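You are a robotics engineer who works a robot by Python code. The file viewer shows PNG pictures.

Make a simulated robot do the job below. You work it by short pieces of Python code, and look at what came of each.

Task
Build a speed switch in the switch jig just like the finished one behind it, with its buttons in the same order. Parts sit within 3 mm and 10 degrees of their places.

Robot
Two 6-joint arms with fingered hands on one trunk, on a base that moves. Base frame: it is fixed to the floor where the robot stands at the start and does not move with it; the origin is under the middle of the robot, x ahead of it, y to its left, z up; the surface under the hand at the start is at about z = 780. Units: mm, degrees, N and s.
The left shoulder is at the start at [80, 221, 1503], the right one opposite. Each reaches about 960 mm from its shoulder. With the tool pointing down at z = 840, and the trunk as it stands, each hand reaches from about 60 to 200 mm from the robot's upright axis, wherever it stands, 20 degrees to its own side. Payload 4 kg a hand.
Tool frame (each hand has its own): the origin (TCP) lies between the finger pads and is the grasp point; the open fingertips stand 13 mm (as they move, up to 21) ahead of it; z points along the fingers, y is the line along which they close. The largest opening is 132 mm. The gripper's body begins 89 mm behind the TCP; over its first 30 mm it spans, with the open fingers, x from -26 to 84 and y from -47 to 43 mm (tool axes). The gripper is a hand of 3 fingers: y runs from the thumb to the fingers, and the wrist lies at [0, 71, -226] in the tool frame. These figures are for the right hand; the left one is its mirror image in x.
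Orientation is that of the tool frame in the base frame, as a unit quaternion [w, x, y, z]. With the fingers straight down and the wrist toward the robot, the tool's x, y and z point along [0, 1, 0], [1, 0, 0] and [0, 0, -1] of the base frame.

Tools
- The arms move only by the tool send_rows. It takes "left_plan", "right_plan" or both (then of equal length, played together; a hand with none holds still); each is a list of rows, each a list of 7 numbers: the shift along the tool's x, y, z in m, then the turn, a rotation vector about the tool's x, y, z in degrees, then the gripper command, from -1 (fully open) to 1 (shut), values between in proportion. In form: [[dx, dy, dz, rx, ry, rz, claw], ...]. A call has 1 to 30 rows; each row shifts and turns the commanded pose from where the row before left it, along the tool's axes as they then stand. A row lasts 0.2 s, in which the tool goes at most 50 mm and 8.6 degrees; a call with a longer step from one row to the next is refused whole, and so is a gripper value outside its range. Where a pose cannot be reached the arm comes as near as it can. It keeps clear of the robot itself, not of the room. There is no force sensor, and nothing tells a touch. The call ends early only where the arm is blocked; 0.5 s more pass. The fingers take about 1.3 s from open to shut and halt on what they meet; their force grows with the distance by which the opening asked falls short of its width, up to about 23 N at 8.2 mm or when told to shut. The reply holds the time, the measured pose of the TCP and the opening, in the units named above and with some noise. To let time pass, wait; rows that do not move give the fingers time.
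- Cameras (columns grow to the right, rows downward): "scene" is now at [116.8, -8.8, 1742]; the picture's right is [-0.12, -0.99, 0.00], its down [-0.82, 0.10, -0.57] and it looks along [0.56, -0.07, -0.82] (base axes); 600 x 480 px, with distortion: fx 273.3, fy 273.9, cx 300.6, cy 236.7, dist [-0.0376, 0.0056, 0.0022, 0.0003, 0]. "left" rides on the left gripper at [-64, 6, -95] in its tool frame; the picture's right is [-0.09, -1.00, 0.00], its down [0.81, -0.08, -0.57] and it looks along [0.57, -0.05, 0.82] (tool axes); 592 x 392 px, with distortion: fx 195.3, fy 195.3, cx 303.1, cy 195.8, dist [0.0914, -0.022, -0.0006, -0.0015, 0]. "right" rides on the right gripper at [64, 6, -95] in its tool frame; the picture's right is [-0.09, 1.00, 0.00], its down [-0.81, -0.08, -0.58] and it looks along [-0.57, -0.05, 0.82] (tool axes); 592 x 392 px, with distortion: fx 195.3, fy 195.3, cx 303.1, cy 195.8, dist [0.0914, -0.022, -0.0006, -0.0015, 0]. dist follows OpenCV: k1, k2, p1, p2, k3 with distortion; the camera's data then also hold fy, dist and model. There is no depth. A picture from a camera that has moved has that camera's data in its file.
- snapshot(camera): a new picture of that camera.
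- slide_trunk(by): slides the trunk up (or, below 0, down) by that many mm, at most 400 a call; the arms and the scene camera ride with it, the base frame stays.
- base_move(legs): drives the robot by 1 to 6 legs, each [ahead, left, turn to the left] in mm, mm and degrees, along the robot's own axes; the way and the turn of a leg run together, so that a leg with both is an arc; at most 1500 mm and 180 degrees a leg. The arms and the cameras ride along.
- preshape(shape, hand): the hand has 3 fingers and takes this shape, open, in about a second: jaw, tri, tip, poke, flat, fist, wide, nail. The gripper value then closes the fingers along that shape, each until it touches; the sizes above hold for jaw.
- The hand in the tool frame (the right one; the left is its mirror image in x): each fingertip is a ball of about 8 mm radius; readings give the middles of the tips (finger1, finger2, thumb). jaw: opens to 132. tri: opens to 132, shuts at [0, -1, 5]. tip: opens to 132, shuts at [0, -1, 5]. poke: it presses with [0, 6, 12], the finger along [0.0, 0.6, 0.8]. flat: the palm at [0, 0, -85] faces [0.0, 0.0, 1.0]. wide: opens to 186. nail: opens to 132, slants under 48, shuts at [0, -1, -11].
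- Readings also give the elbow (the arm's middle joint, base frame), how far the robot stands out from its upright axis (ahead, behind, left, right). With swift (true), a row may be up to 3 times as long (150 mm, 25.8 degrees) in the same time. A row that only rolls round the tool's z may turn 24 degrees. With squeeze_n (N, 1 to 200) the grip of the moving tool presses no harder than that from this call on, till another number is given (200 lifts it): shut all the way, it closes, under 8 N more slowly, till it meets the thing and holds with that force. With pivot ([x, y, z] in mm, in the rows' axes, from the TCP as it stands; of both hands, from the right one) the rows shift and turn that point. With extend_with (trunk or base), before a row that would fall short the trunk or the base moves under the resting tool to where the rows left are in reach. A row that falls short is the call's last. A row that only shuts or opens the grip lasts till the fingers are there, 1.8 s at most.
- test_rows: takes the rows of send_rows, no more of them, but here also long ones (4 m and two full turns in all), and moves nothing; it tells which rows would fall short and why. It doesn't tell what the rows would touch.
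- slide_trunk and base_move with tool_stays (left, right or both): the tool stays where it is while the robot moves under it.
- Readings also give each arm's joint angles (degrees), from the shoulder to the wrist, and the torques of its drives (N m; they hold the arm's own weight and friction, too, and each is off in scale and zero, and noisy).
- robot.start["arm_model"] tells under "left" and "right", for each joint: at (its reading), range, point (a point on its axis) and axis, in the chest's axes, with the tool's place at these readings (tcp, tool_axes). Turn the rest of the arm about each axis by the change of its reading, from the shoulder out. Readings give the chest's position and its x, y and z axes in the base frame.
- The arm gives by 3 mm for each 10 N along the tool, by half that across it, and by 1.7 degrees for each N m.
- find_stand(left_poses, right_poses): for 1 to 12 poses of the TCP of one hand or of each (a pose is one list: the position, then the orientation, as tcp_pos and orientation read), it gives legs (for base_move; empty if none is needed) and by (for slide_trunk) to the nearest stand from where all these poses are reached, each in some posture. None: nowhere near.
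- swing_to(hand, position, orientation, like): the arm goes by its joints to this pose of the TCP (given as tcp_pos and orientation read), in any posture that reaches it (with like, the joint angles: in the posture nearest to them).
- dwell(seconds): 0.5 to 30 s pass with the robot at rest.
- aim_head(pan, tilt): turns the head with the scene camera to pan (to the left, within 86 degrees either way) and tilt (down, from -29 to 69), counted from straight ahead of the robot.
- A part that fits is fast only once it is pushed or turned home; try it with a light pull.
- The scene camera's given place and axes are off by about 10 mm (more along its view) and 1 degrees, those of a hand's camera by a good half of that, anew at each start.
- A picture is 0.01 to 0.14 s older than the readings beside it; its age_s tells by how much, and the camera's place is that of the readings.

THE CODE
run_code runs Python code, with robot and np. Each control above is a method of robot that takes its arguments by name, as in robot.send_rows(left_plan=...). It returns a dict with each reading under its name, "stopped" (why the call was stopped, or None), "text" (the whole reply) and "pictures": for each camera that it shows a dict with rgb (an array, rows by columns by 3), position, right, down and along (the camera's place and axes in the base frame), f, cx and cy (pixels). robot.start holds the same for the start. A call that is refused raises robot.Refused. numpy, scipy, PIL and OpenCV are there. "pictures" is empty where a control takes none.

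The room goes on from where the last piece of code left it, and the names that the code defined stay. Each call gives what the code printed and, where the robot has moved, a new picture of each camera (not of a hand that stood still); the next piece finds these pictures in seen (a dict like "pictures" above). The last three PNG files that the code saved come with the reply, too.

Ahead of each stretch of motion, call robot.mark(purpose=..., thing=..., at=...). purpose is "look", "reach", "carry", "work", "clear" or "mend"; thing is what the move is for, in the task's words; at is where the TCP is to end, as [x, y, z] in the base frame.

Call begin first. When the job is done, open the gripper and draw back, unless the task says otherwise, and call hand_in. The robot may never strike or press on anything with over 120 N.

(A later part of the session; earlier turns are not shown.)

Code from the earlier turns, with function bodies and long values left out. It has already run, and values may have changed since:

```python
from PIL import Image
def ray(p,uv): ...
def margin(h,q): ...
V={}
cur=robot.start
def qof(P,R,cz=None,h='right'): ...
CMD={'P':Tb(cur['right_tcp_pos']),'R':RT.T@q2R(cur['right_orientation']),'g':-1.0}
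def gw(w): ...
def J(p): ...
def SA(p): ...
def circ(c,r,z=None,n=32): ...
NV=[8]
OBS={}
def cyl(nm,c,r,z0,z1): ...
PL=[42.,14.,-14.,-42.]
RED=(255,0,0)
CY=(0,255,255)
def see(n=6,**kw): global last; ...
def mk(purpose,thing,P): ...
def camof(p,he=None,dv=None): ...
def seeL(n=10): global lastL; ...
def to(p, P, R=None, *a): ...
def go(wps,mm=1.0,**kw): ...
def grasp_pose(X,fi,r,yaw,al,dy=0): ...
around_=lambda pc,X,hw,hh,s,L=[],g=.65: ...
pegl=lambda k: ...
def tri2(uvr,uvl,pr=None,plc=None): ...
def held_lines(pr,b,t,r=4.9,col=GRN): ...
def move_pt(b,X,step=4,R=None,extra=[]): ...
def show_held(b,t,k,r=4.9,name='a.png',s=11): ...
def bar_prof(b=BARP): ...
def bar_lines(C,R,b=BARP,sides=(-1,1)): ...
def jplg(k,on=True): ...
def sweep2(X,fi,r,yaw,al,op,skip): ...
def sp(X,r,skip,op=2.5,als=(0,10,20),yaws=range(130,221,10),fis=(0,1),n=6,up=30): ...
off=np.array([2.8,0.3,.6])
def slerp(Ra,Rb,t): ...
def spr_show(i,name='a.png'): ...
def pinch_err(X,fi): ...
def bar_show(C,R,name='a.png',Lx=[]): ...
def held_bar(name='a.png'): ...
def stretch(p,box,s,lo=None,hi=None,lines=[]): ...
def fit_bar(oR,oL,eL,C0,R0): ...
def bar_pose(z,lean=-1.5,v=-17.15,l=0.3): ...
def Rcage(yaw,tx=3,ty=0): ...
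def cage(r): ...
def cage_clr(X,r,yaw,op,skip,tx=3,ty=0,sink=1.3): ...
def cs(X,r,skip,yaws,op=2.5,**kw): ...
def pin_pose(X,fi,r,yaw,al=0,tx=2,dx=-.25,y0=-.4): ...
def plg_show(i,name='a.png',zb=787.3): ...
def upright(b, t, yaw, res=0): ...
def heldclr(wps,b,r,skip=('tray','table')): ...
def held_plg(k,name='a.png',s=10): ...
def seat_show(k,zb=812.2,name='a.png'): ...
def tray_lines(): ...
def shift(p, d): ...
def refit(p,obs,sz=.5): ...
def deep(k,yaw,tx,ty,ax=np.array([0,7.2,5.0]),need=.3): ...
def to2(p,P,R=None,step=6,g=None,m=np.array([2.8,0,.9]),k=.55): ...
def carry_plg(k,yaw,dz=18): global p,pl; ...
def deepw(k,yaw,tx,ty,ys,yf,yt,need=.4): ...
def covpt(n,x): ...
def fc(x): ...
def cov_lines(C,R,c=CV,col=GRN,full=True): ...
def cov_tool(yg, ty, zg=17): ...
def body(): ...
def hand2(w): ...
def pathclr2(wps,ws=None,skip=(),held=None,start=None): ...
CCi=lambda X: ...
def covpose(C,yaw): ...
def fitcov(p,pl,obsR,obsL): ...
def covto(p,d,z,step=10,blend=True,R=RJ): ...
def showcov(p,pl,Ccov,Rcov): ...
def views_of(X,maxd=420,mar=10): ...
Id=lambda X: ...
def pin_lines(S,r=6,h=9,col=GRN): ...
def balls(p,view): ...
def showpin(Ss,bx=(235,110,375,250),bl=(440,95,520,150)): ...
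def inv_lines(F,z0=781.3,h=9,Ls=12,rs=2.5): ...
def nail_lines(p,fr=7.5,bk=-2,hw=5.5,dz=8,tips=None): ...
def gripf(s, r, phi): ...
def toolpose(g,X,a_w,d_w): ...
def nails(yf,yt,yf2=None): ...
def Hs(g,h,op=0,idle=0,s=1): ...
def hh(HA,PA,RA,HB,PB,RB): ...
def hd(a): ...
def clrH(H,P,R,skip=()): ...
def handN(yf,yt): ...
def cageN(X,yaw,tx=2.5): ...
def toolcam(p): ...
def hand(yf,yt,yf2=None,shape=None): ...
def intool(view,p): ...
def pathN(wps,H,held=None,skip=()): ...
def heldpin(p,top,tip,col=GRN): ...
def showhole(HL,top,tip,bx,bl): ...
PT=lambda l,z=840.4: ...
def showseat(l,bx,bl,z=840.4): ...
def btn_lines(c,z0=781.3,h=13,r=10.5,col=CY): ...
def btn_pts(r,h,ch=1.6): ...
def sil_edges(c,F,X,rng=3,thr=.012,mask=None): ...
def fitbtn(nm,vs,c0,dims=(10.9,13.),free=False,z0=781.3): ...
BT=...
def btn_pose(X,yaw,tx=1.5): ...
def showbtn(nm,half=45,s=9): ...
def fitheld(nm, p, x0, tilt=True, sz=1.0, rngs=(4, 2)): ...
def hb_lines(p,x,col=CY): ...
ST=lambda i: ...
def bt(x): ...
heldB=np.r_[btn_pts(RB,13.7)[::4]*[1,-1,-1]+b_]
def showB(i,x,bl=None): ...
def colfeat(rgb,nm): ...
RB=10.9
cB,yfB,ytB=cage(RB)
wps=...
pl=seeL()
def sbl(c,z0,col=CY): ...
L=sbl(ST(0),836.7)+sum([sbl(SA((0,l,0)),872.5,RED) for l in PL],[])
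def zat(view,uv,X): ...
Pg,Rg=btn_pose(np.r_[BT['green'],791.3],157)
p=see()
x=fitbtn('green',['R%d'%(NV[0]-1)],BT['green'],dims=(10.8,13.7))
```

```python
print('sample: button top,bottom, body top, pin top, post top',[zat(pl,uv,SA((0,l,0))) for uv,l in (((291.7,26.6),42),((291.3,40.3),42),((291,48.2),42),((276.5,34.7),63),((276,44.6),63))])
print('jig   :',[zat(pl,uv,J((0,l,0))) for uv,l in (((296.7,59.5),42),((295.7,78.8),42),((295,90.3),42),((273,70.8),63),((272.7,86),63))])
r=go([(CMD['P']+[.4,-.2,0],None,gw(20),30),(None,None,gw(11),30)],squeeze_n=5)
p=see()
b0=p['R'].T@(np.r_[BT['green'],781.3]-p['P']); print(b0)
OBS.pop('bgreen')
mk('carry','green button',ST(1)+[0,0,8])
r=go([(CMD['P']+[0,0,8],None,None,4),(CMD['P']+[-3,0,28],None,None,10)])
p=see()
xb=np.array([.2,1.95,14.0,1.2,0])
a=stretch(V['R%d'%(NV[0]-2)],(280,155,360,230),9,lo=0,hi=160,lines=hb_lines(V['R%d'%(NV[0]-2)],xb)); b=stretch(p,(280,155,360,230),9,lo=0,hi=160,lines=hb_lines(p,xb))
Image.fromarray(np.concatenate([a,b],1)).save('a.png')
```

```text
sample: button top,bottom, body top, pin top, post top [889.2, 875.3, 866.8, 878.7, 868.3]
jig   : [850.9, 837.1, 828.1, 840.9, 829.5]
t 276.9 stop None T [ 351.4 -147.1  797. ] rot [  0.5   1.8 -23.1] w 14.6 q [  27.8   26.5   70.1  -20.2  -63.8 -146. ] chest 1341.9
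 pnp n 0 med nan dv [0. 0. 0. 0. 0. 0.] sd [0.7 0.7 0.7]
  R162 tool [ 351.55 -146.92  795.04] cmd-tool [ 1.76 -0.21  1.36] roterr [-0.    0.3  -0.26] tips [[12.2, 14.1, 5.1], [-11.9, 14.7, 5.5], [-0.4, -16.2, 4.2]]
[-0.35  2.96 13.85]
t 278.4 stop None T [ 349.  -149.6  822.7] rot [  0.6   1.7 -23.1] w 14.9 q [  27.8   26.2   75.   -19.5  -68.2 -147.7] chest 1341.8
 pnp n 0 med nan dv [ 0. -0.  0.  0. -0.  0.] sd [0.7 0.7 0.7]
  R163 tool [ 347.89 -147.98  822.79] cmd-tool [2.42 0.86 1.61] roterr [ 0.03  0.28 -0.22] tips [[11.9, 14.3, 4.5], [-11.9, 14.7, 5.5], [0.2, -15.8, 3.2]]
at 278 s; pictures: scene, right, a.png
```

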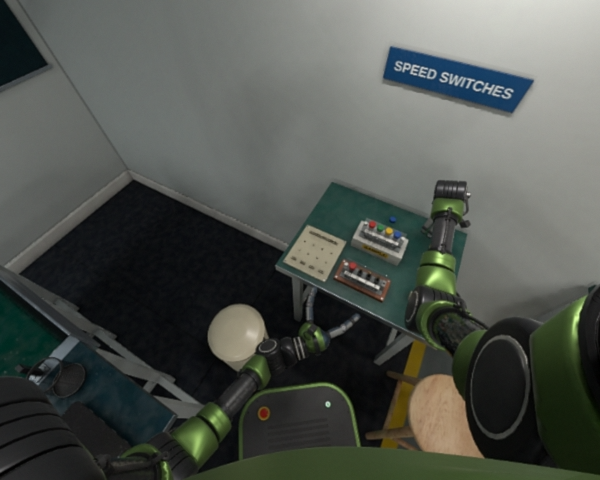

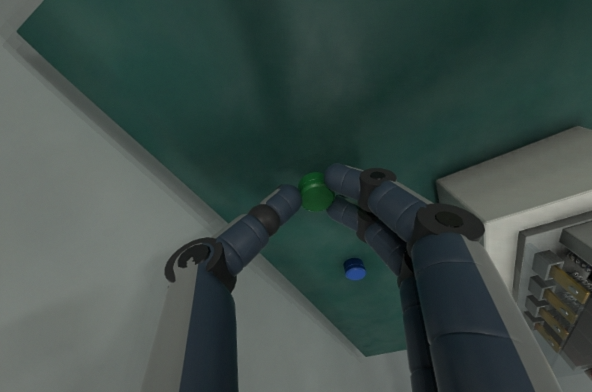

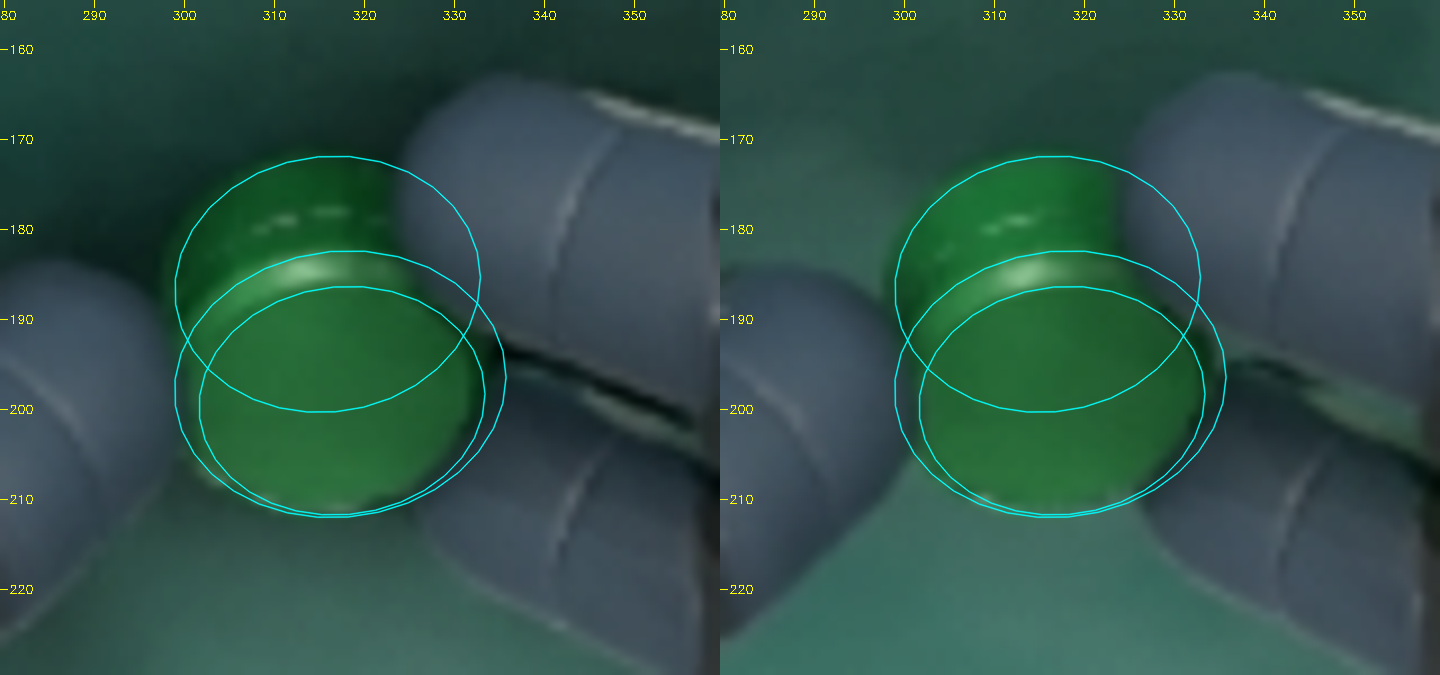

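```python
xb=np.array([.3,1.65,14.1,1.3,0]); b_,t_=bt(xb)
cyl('jb0',ST(0)[:2],RB,837,851)
def chk_place(i,yaws):
    for yaw in yaws:
        R=upright(b_,t_,yaw); P=ST(i)-[0,0,7.7]-R@b_
        print(yaw,round(margin('right',qof(P,R))),round(margin('right',qof(P+[0,0,30],R))),[clrH(hand(yf,yt),P,R,('jps%d'%i,)) for yf,yt in ((15.5,-16.5),(21,-22))])
chk_place(1,(178,182,186,190))
Rp=upright(b_,t_,185); Pp=ST(1)+[0,0,7]-Rp@b_
wps=[(CMD['P']+[-30,0,38],None,None,26),(np.array([205,-135,890.]),slerp(CMD['R'],Rp,.15),None,42),(np.array([125,-55,895.]),slerp(CMD['R'],Rp,.65),None,40),(Pp+off+[8,-8,14],Rp,None,28),(Pp+off,None,None,9)]
pathclr2(wps,ws=16,held=heldB)
```

```text
178 28 24 [(1.6, 'jb0'), (5.5, 'jb0')]
182 24 22 [(2.9, 'jb0'), (6.9, 'jcover')]
186 20 19 [(4.2, 'jb0'), (6.9, 'jcover')]
190 16 15 [(5.5, 'jb0'), (6.9, 'jcover')]
13 clear 49 53 38 35 40 34 31 45 35 29 21 14:jb0 8:jb0
 margin [23, 22, 20, 19, 18, 17, 17, 17, 17, 17, 18, 19, 20]
 held 47 66 51 53 50 32 43 47 36 26 20 12:jb0 6:jb0
at 278 s; pictures: none, as the robot has not moved
```

```python
r=go(wps)
p=see(); pl=seeL()
showB(1,xb)
```

```text
t 282.2 stop None T [ 80.7  11.  867.6] rot [0.1 1.4 4.9] w 14.4 q [  -1.7   -4.   122.4  -19.2  -84.6 -152.1] chest 1342.1
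 pnp n 180 med 0.12 dv [-0.35 -0.14  0.91 -0.04 -0.01 -0.05] sd [0.19 0.11 0.11]
  R164 tool [ 78.76  12.76 867.66] cmd-tool [ 2.36  0.04 -1.31] roterr [ 0.03  0.36 -0.05] tips [[12.4, 14.1, 5.8], [-11.9, 14.7, 5.5], [0.5, -15.7, 4.0]]
 pnpL n 216 med 0.14 dv [ 1.81 -4.78 -4.01 -0.11 -0.02  0.31] sd [0.23 0.16 0.15 0.02 0.03 0.04]
bottom [  0.35   0.27 853.62] axis [ 0.01 -0.    1.  ]
at 282 s; pictures: scene, right, a.png, b.png
```

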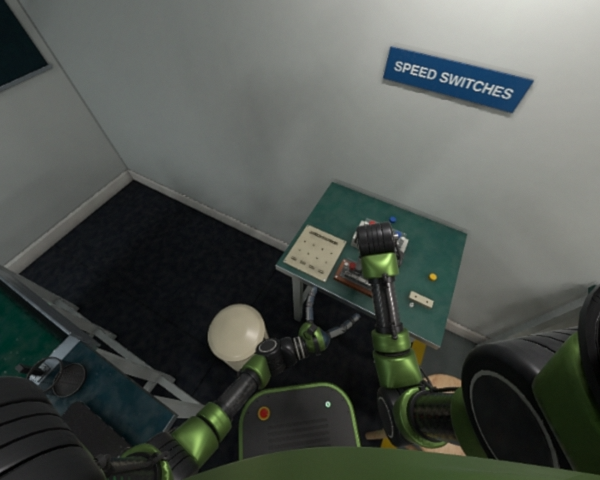

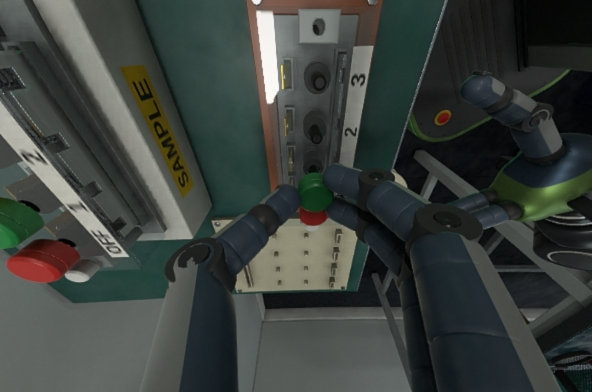

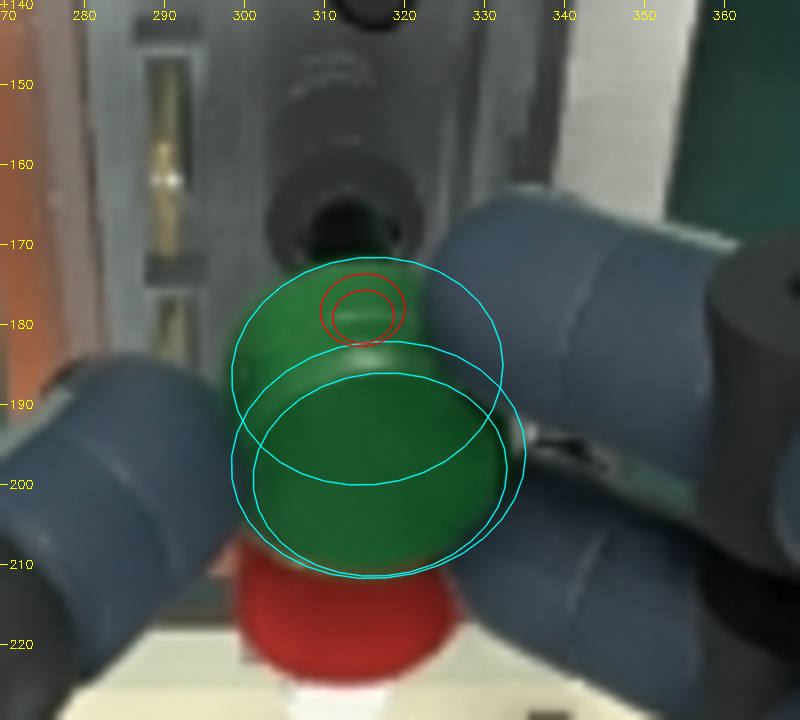

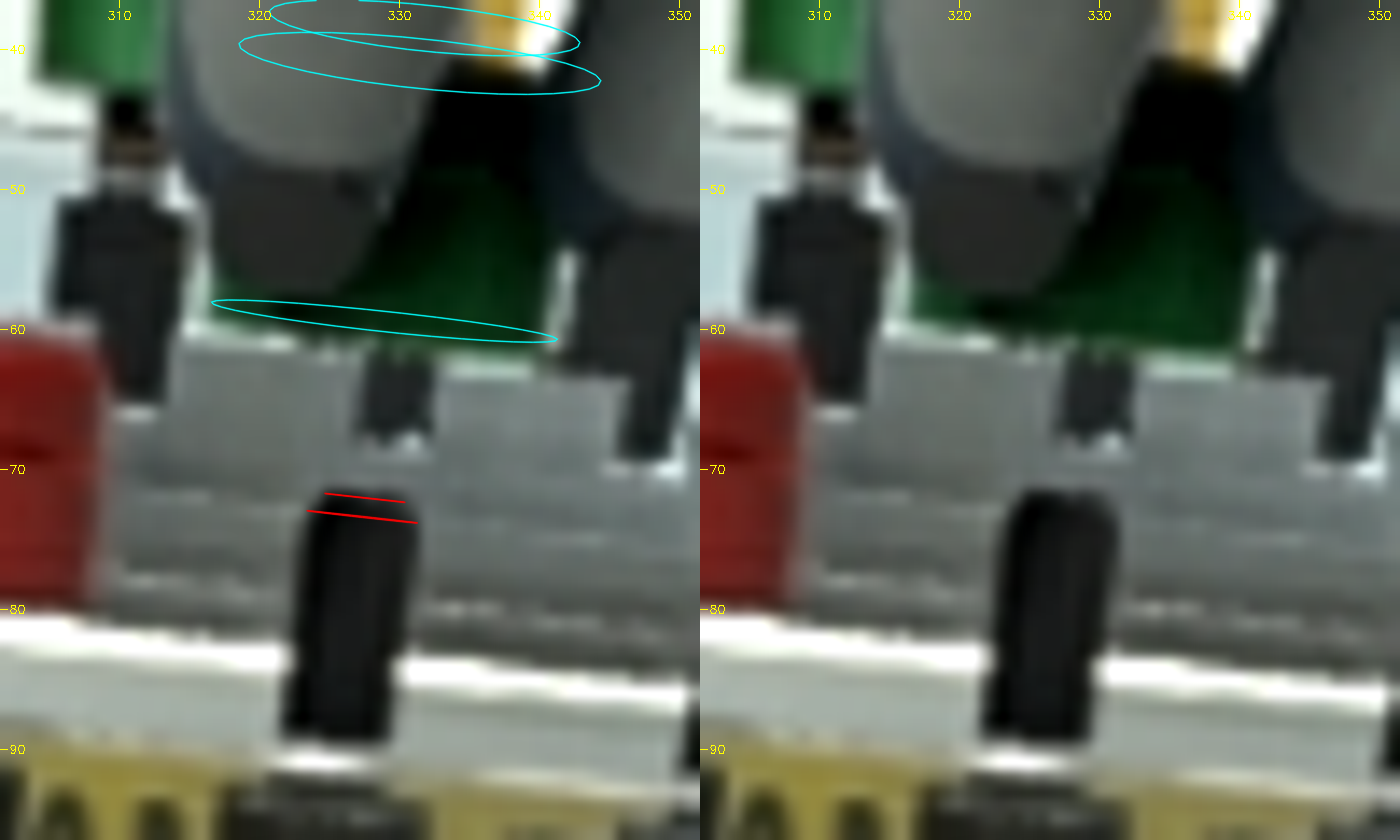

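```python
xb=np.array([-.15,1.1,14.7,1.5,0]); b_,t_=bt(xb)
Rp=upright(b_,t_,185)
r=go([to2(p,ST(1)+[0,0,.6]-Rp@b_,Rp,3,m=np.array([2.6,-.2,-.2]))])
p=see(); pl=seeL()
showB(1,xb)
```

```text
t 283.1 stop None T [ 80.  10. 858.] rot [0.1 1.4 4.9] w 14.4 q [  -1.7   -4.7  121.5  -19.3  -83.1 -151.6] chest 1342.2
 pnp n 176 med 0.15 dv [-0.11  0.04  1.67 -0.06 -0.01  0.09] sd [0.18 0.12 0.1 ]
  R165 tool [ 77.93  11.34 858.41] cmd-tool [2.44 0.58 0.86] roterr [ 0.07  0.45 -0.11] tips [[12.4, 14.1, 5.8], [-11.9, 14.7, 5.5], [0.5, -15.7, 4.0]]
 pnpL n 211 med 0.13 dv [ 1.83 -4.78 -4.   -0.1  -0.02  0.31] sd [0.23 0.16 0.14 0.02 0.03 0.04]
bottom [  0.04  -0.66 843.74] axis [ 0. -0.  1.]
at 283 s; pictures: scene, right, a.png, b.png
```

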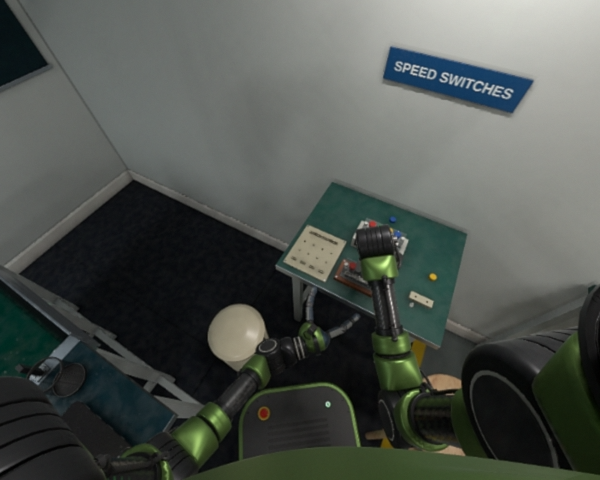

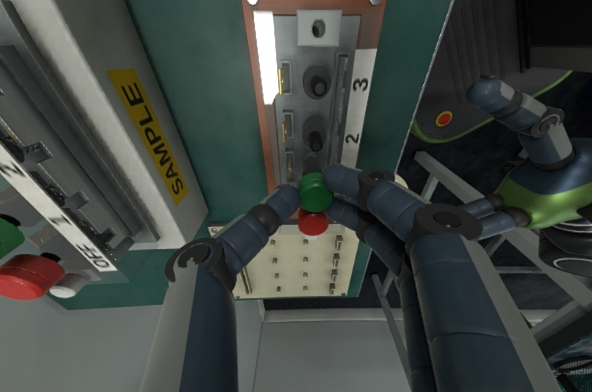

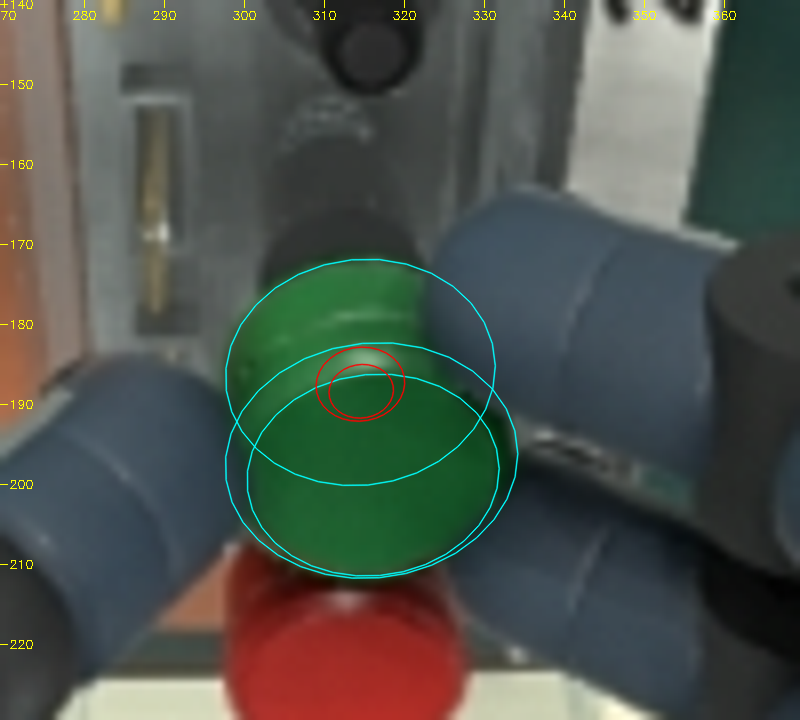

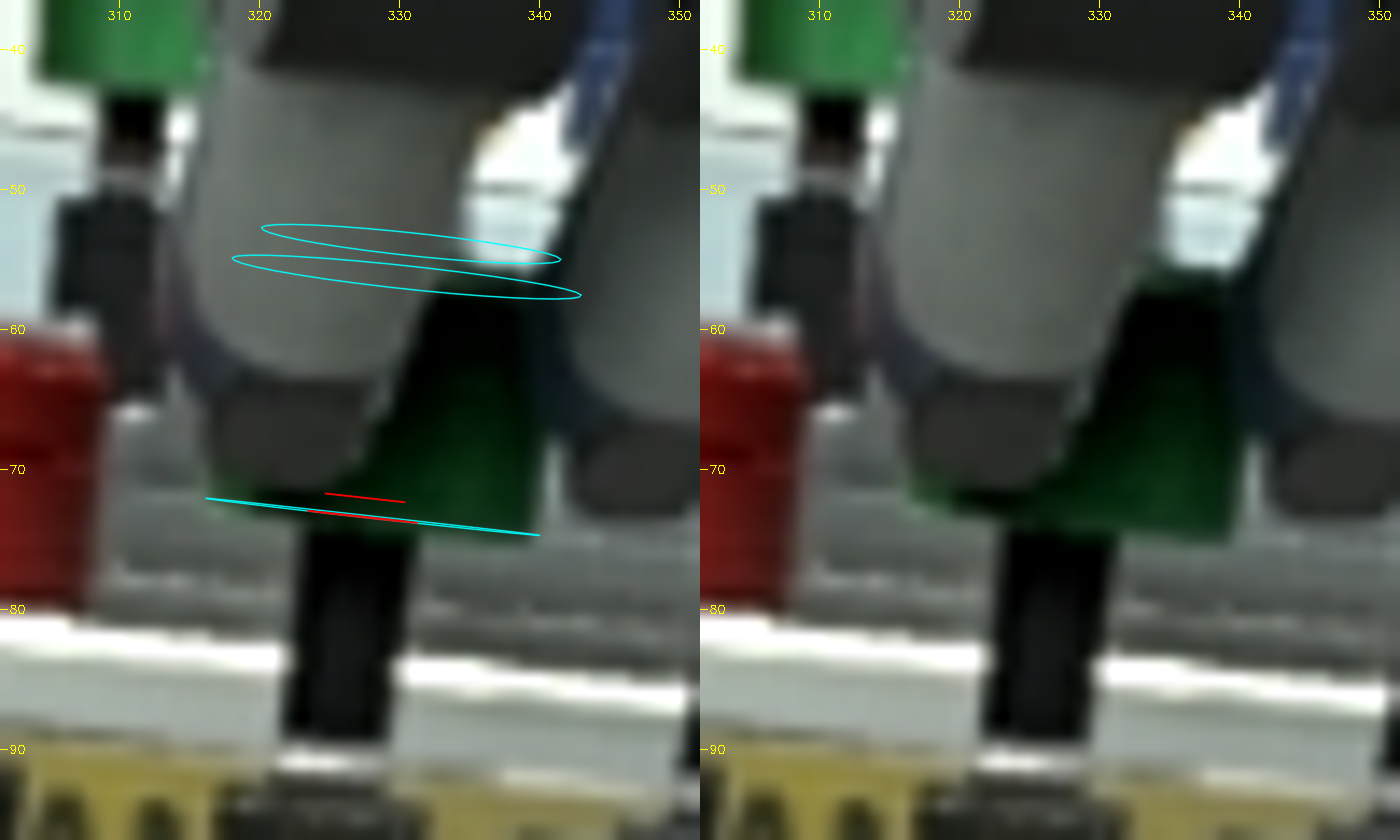

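```python
mk('work','green button',CMD['P']-off+[0,0,-7.5])
r=go([(CMD['P']+[0,.4,-7.7],None,None,1.6)])
p=see(); pl=seeL()
showB(1,xb)
```

```text
t 284.5 stop None T [ 78.9  11.5 851.5] rot [0.1 1.4 4.9] w 14.4 q [  -1.8   -5.1  120.7  -19.4  -82.  -151.1] chest 1342.2
 pnp n 172 med 0.2 dv [-0.18 -0.03  1.37 -0.06 -0.03  0.07] sd [0.16 0.11 0.12]
  R166 tool [ 77.8   11.87 851.65] cmd-tool [ 2.57  0.45 -0.08] roterr [ 0.11  0.45 -0.07] tips [[12.4, 14.1, 5.8], [-11.9, 14.7, 5.5], [0.5, -15.7, 4.0]]
 pnpL n 211 med 0.13 dv [ 1.87 -4.74 -3.99 -0.1  -0.01  0.31] sd [0.23 0.16 0.14 0.02 0.03 0.04]
bottom [ -0.1   -0.12 836.98] axis [ 0. -0.  1.]
at 284 s; pictures: scene, right, a.png, b.png
```

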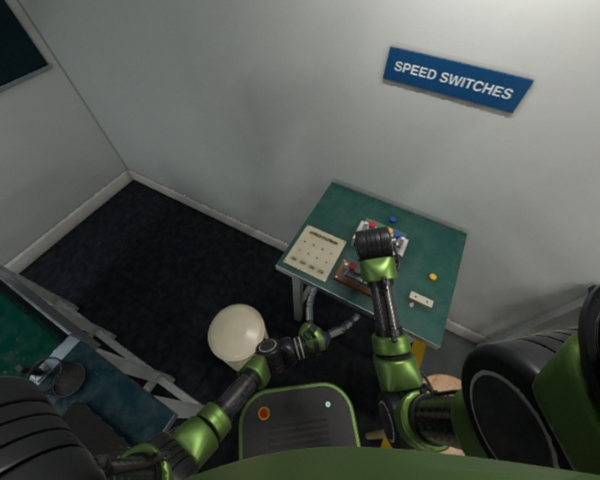

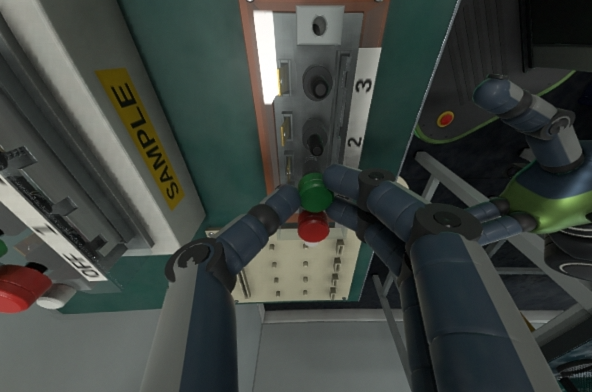

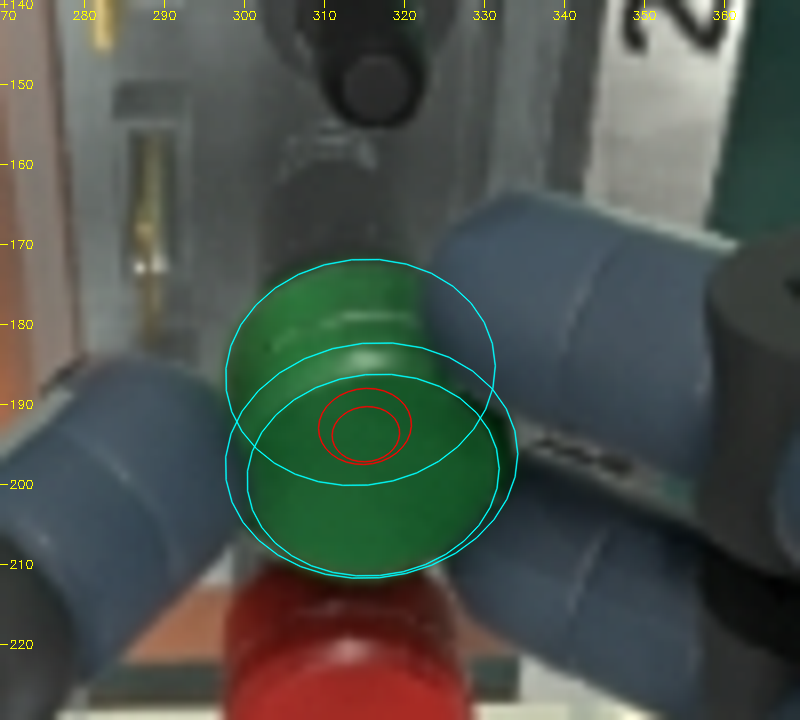

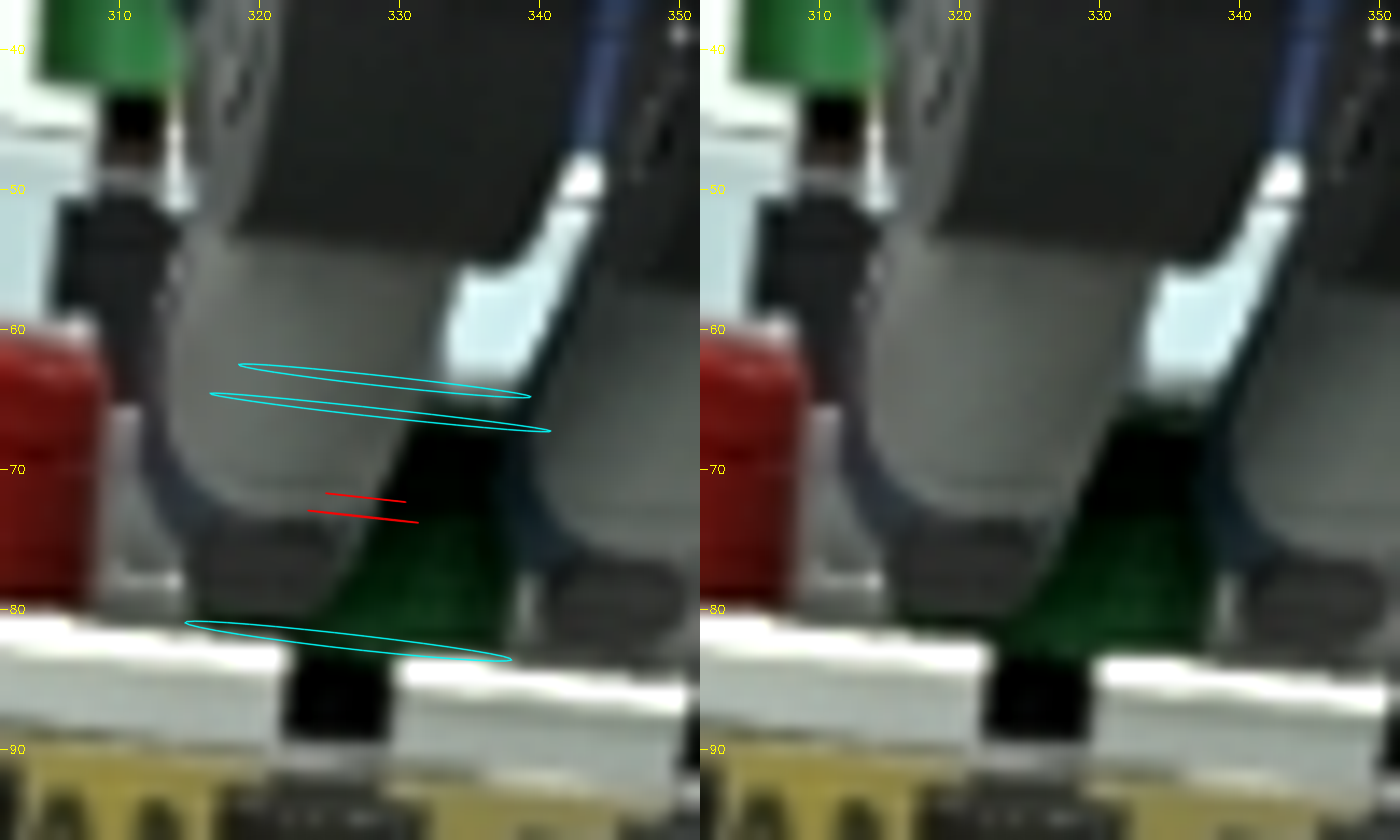

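```python
cyl('jb1',ST(1)[:2],RB,837,851)
mk('clear','green button',CMD['P']-off+[0,0,20])
r=go([(CMD['P']+[0,0,-.6],None,gw(26),30)])
Pg,Rg=btn_pose(np.r_[BT['yellow'],791.3],154)
mk('reach','yellow button',Pg)
wps=[(CMD['P']+[0,0,10],None,None,10),(CMD['P']+[3,-6,26],None,None,18),(np.array([125,-85,882.]),slerp(CMD['R'],Rg,.55),gw(30),36),(Pg+off+[-12,18,52],Rg,None,36),(Pg+off+[0,0,24],None,None,18)]
pathclr2(wps)
r=go(wps)
p=see(); pl=seeL()
x=fitbtn('yellow',['R%d'%(NV[0]-1)],BT['yellow'],dims=(10.8,13.7))
showbtn('yellow',55)
L=sbl(ST(0),837)+sbl(ST(1),837)
Image.fromarray(stretch(pl,(255,40,425,120),8,lines=L)).save('b.png')
```

```text
t 285.5 stop None T [ 79.4  10.3 851.3] rot [0.1 1.4 4.9] w 25.3 q [  -1.7   -5.2  120.6  -19.4  -81.8 -151.1] chest 1342.1
11 clear 4:jb1 14:jb1 18 24 38 37 53 52 40 26 16
 margin [21, 19, 19, 20, 21, 21, 21, 21, 21, 21, 21]
t 288.5 stop None T [ 199.2 -203.8  820.1] rot [  0.1   1.6 -25.8] w 29.8 q [  32.5    2.6  106.7  -18.   -75.  -152.5] chest 1342.1
 pnp n 71 med 0.17 dv [-0.37  0.71 -0.42  0.06  0.14 -0.02] sd [0.31 0.26 0.23]
  R167 tool [ 198.17 -202.63  818.4 ] cmd-tool [1.44 0.1  1.84] roterr [-0.21  0.34  0.21] tips [[11.8, 23.2, 5.6], [-11.9, 23.3, 5.5], [0.2, -23.9, 3.5]]
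 pnpL n 228 med 0.13 dv [ 1.95 -4.98 -4.   -0.11 -0.    0.29] sd [0.23 0.16 0.14 0.02 0.03 0.04]
yellow [ 194.34 -201.94   10.8    13.7 ] 76 0.12
at 288 s; pictures: scene, right, a.png, b.png
```

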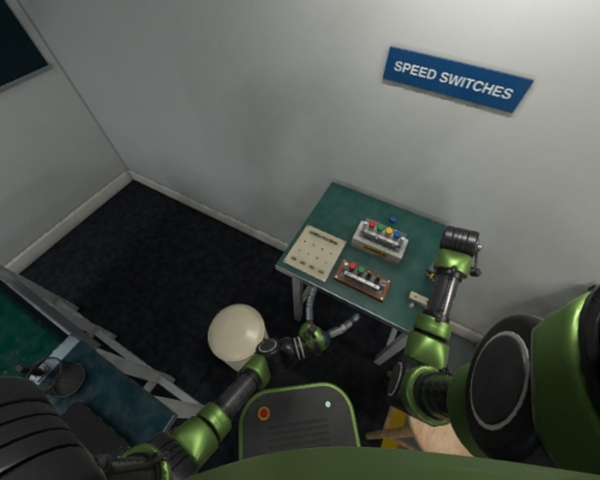

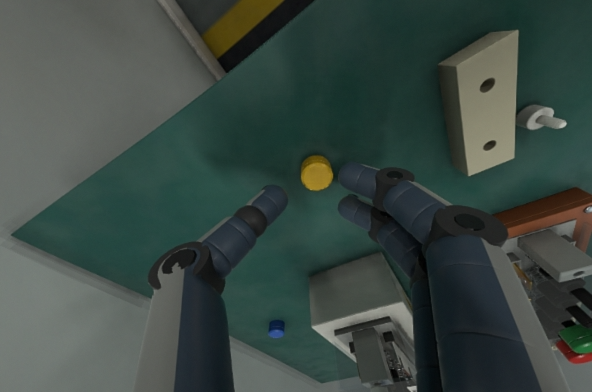

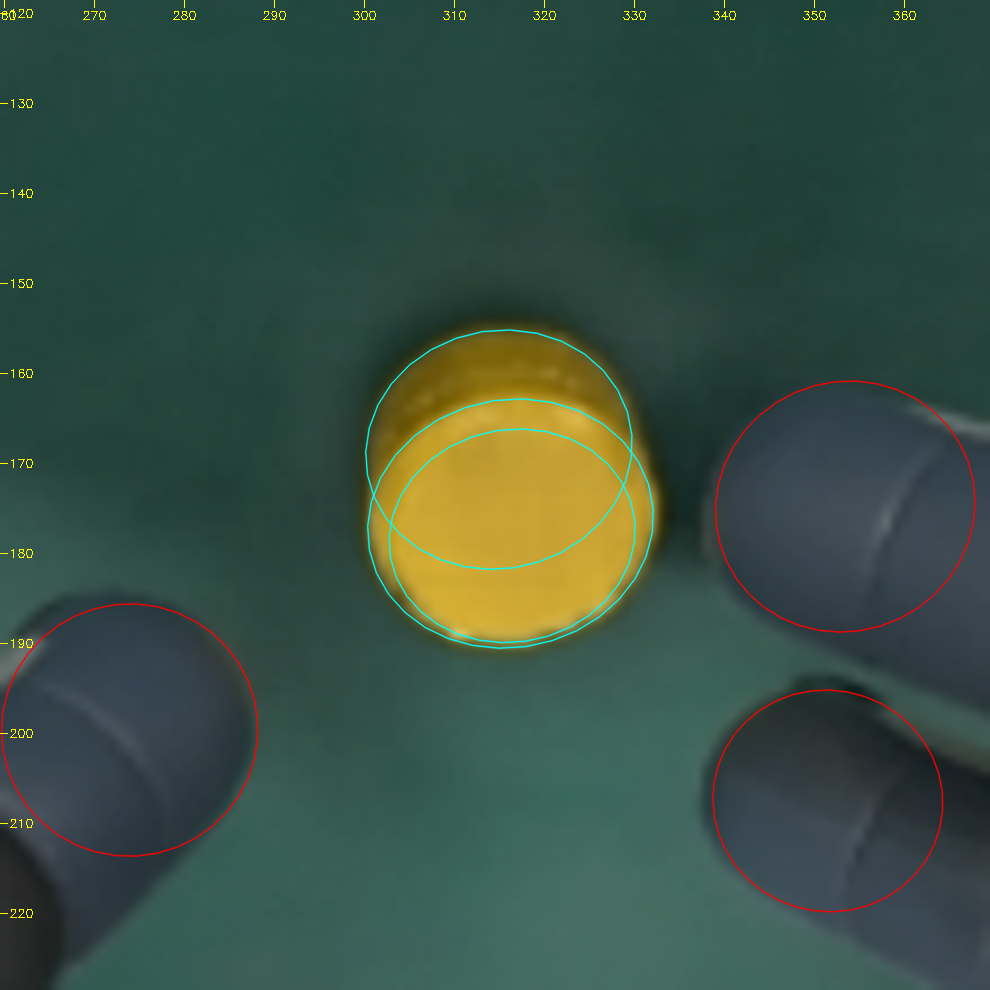

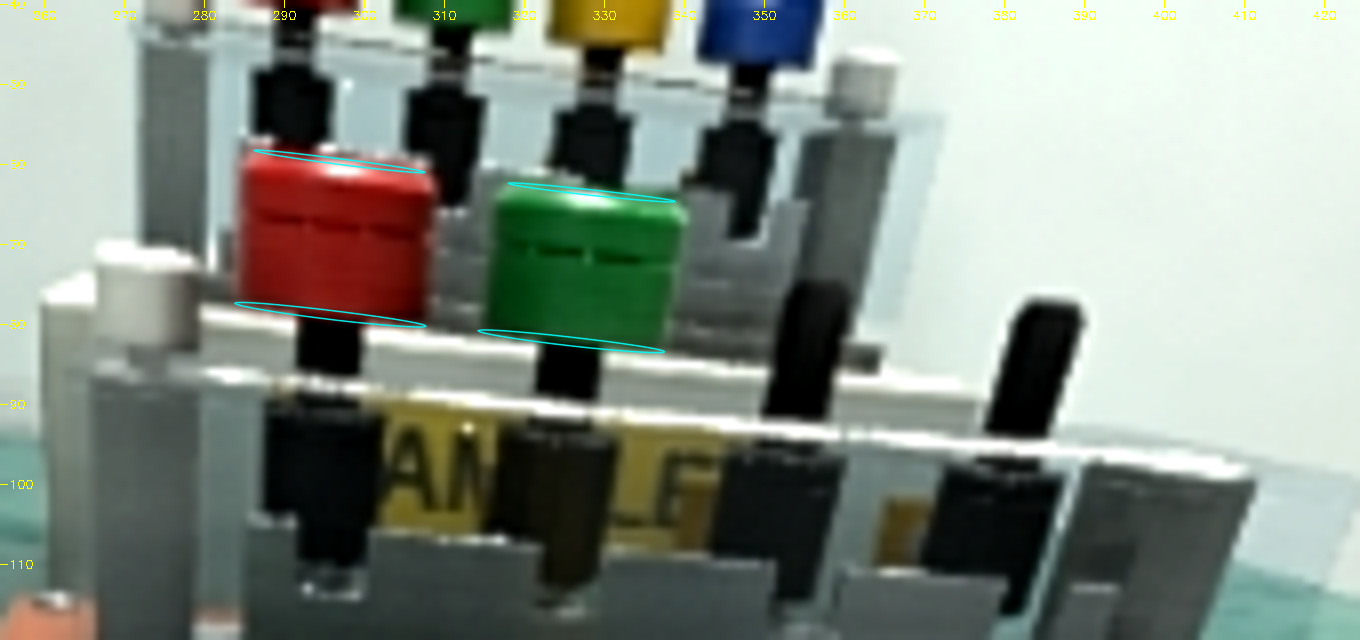

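```python
BT['yellow']=x[:2]
Pg,Rg=btn_pose(np.r_[BT['yellow'],791.0],154)
m_=np.array([2.2,0,.3])
r=go([to2(p,Pg+[0,0,7],Rg,9,m=m_),to2(p,Pg,Rg,3.6,m=m_)])
p=see()
x=fitbtn('yellow',['R%d'%(NV[0]-1)],BT['yellow'],dims=(10.8,13.7))
print('button in tool',p['R'].T@(np.r_[x[:2],791.0]-p['P']),cB)
showbtn('yellow',55)
```

```text
t 289.6 stop None T [ 197.2 -204.2  795.2] rot [  0.4   1.2 -26.3] w 29.8 q [  32.7    1.4  104.1  -18.4  -71.2 -150.7] chest 1342.8
 pnp n 42 med 0.15 dv [-0.35  1.04  0.38  0.03  0.1  -0.02] sd [0.44 0.55 0.3 ]
  R168 tool [ 195.73 -202.88  795.19] cmd-tool [ 2.57 -0.05  1.14] roterr [-0.22  0.29 -0.12] tips [[11.8, 23.2, 5.6], [-11.9, 23.3, 5.5], [0.2, -23.9, 3.5]]
yellow [ 194.24 -201.68   10.8    13.7 ] 80 0.31
button in tool [-0.41  1.76  4.24] [0.   2.23 4.4 ]
at 290 s; pictures: scene, right, a.png
```

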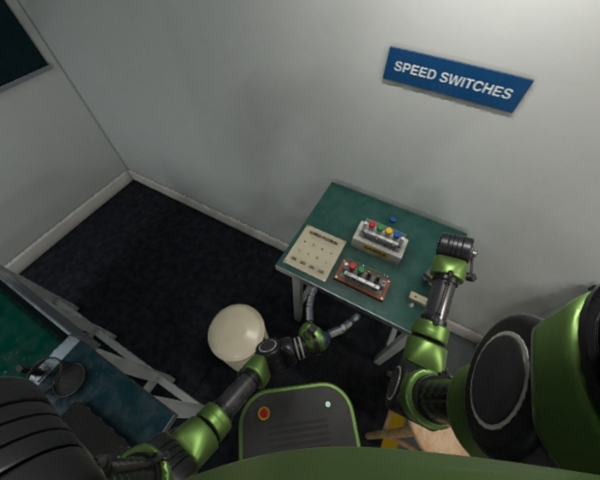

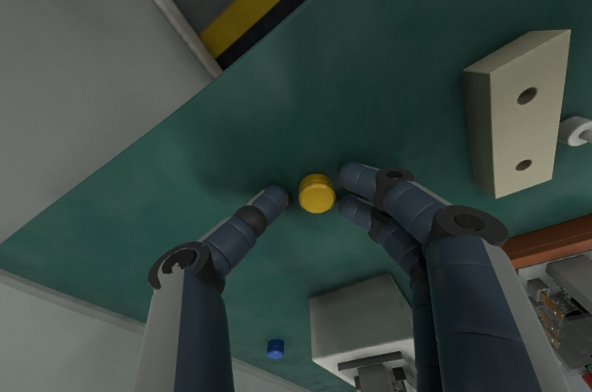

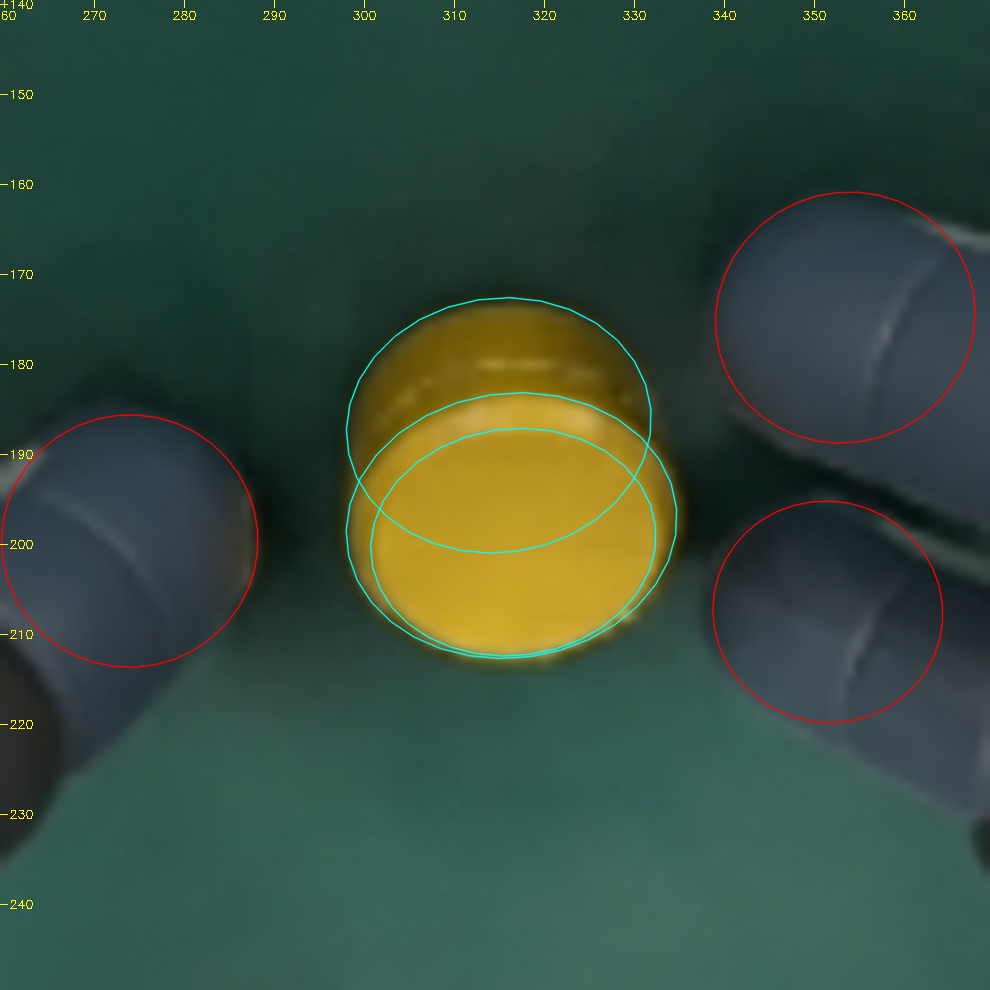

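```python
r=go([(None,None,gw(20),30),(None,None,gw(11),30)],squeeze_n=5)
assert 12.5<cur['right_grip_width']<19
OBS.pop('byellow')
mk('carry','yellow button',ST(2)+[0,0,22])
xb=np.array([0,1.5,14.2,1.4,0]); b_,t_=bt(xb)
chk_place(2,(182,185,188))
Rp=upright(b_,t_,184); Pp=ST(2)+[0,0,7]-Rp@b_
wps=[(CMD['P']+[0,0,8],None,None,4),(CMD['P']+[-5,5,32],None,None,13),(np.array([160,-150,872.]),slerp(CMD['R'],Rp,.3),None,28),(np.array([110,-70,888.]),slerp(CMD['R'],Rp,.8),None,34),(Pp+off+[6,-8,13],Rp,None,28),(Pp+off,None,None,9)]
pathclr2(wps,ws=16,held=heldB)
r=go(wps)
p=see(); pl=seeL()
showB(2,xb)
```

```text
t 291.3 stop None T [ 197.3 -204.2  794.9] rot [  0.4   1.2 -26.3] w 15.6 q [  32.7    1.4  104.   -18.4  -71.1 -150.7] chest 1342.8
182 21 19 [(3.2, 'jb1'), (6.9, 'jcover')]
185 18 16 [(4.2, 'jb1'), (6.9, 'jcover')]
188 15 13 [(5.1, 'jb1'), (6.9, 'jcover')]
14 clear 6:table 10:table 22 34 49 59 63 51 40 34 27 20 14:jb1 8:jb1
 margin [22, 22, 21, 21, 19, 18, 16, 15, 14, 13, 14, 16, 17, 18]
 held 4:table 8:table 20 32 47 61 63 56 41 37 24 19 12:jb1 6:jb1
t 294.8 stop None T [ 79.3 -15.6 864.7] rot [-0.1  1.6  4. ] w 13.6 q [   1.8   -6.5  124.5  -17.9  -83.7 -154.2] chest 1342.9
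 pnp n 222 med 0.1 dv [-0.59  0.9   1.    0.01  0.02 -0.03] sd [0.19 0.09 0.11]
  R169 tool [ 77.52 -14.57 865.1 ] cmd-tool [ 3.24 -0.97  1.36] roterr [-0.19  0.31 -0.03] tips [[11.8, 12.1, 4.7], [-12.2, 15.3, 4.8], [0.4, -16.4, 4.1]]
 pnpL n 219 med 0.17 dv [ 1.92 -4.67 -4.05 -0.11  0.    0.31] sd [0.23 0.16 0.15 0.02 0.03 0.04]
bottom [ -0.52   1.22 850.95] axis [0.01 0.   1.  ]
at 295 s; pictures: scene, right, a.png, b.png
```

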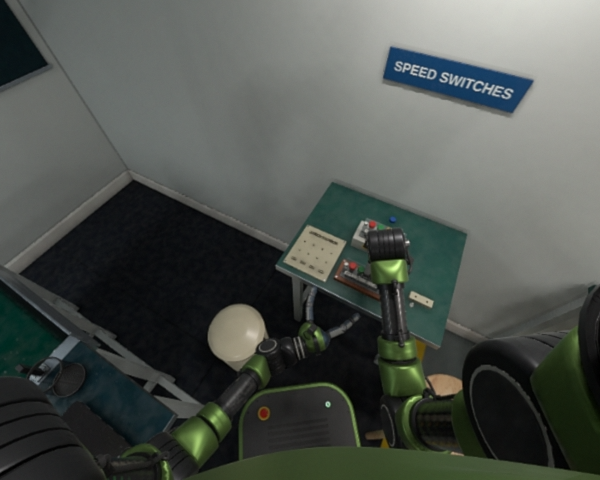

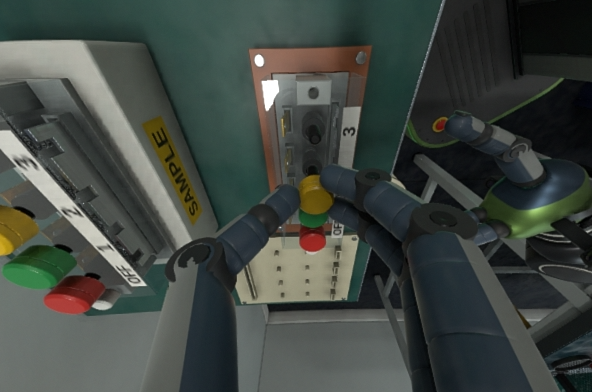

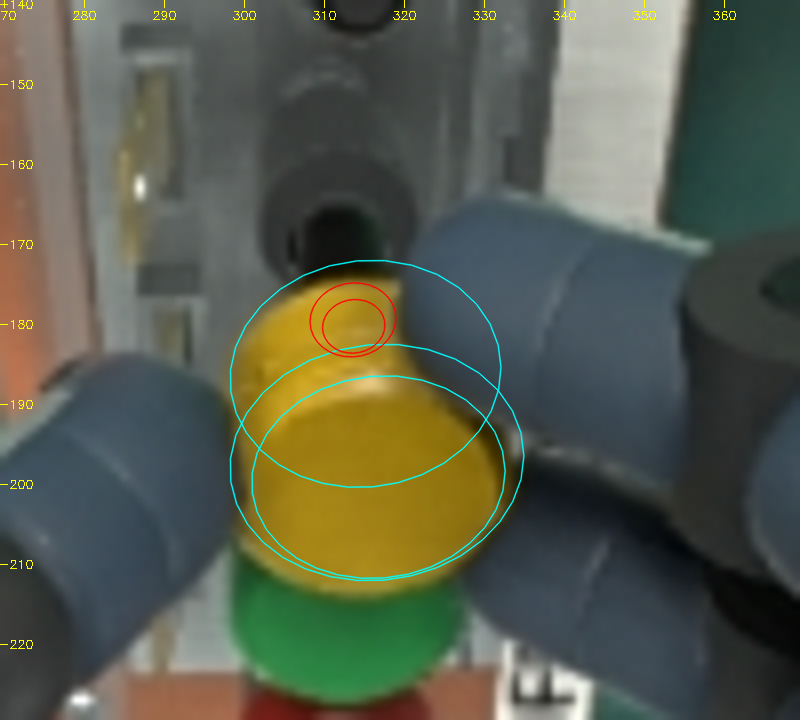

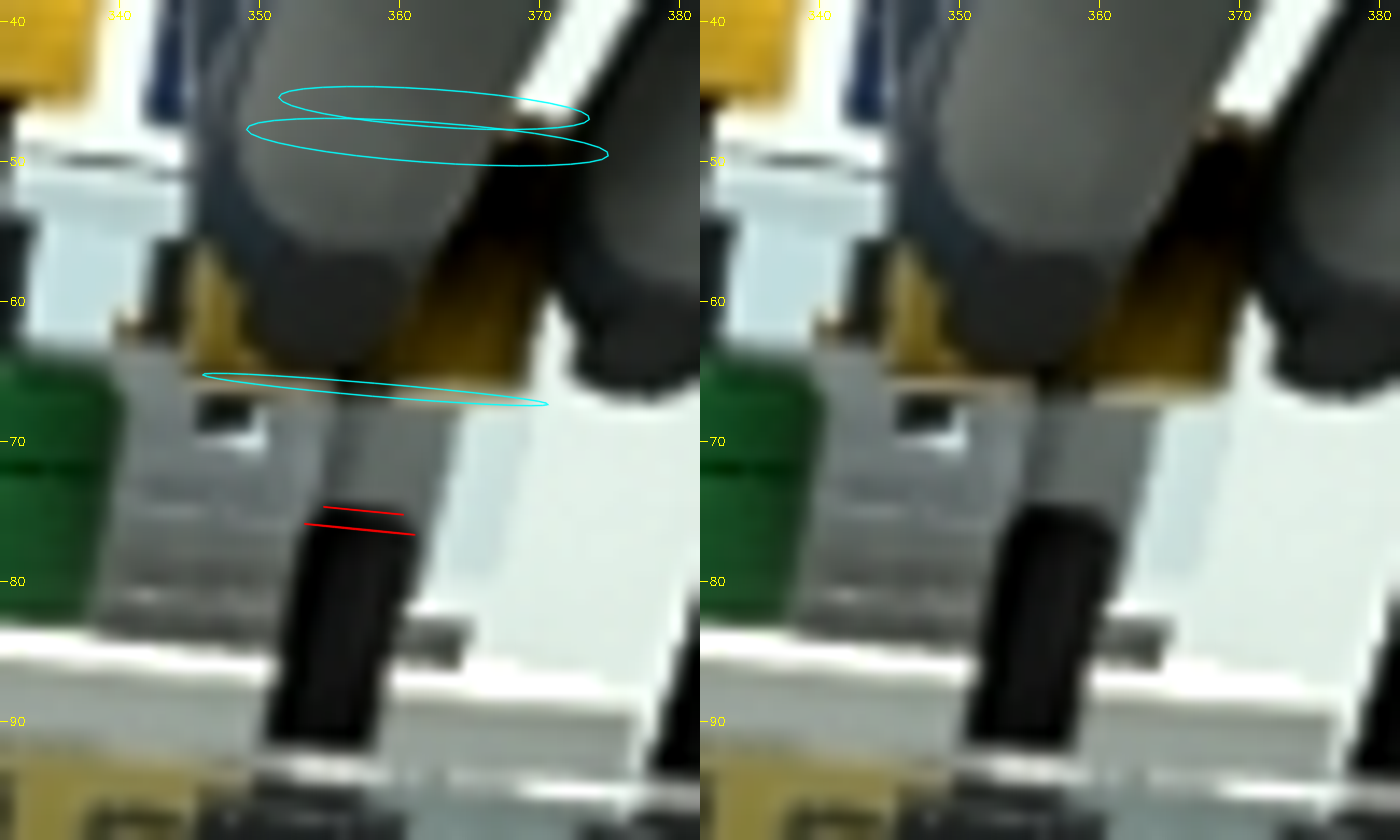

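```python
xb=np.array([-1.5,1.2,14.3,1.4,1.5]); b_,t_=bt(xb)
showB(2,xb); Image.open('a.png').save('c.png')
Rp=upright(b_,t_,184)
r=go([to2(p,ST(2)+[0,0,.9]-Rp@b_,Rp,2.5,m=np.array([2.6,-.2,.2]))])
p=see(); pl=seeL()
showB(2,xb)
```

```text
bottom [ -0.35   2.74 850.84] axis [0.   0.03 1.  ]
t 295.8 stop None T [ 80.1 -20.6 859.3] rot [1.6 1.3 4. ] w 13.6 q [   3.6   -7.8  124.6  -15.9  -81.1 -154.5] chest 1342.9
 pnp n 227 med 0.14 dv [ 0.09  1.13 -0.53 -0.08  0.01  0.11] sd [0.18 0.08 0.11]
  R170 tool [ 78.24 -19.22 858.89] cmd-tool [2.43 0.95 1.65] roterr [-0.17  0.17 -0.07] tips [[11.8, 12.1, 4.7], [-12.2, 15.3, 4.8], [0.4, -16.4, 4.1]]
 pnpL n 219 med 0.15 dv [ 1.95 -4.69 -4.05 -0.11  0.    0.31] sd [0.23 0.16 0.15 0.02 0.03 0.04]
bottom [  0.5   -1.49 844.67] axis [-0. -0.  1.]
at 296 s; pictures: scene, right, c.png, a.png, b.png
```

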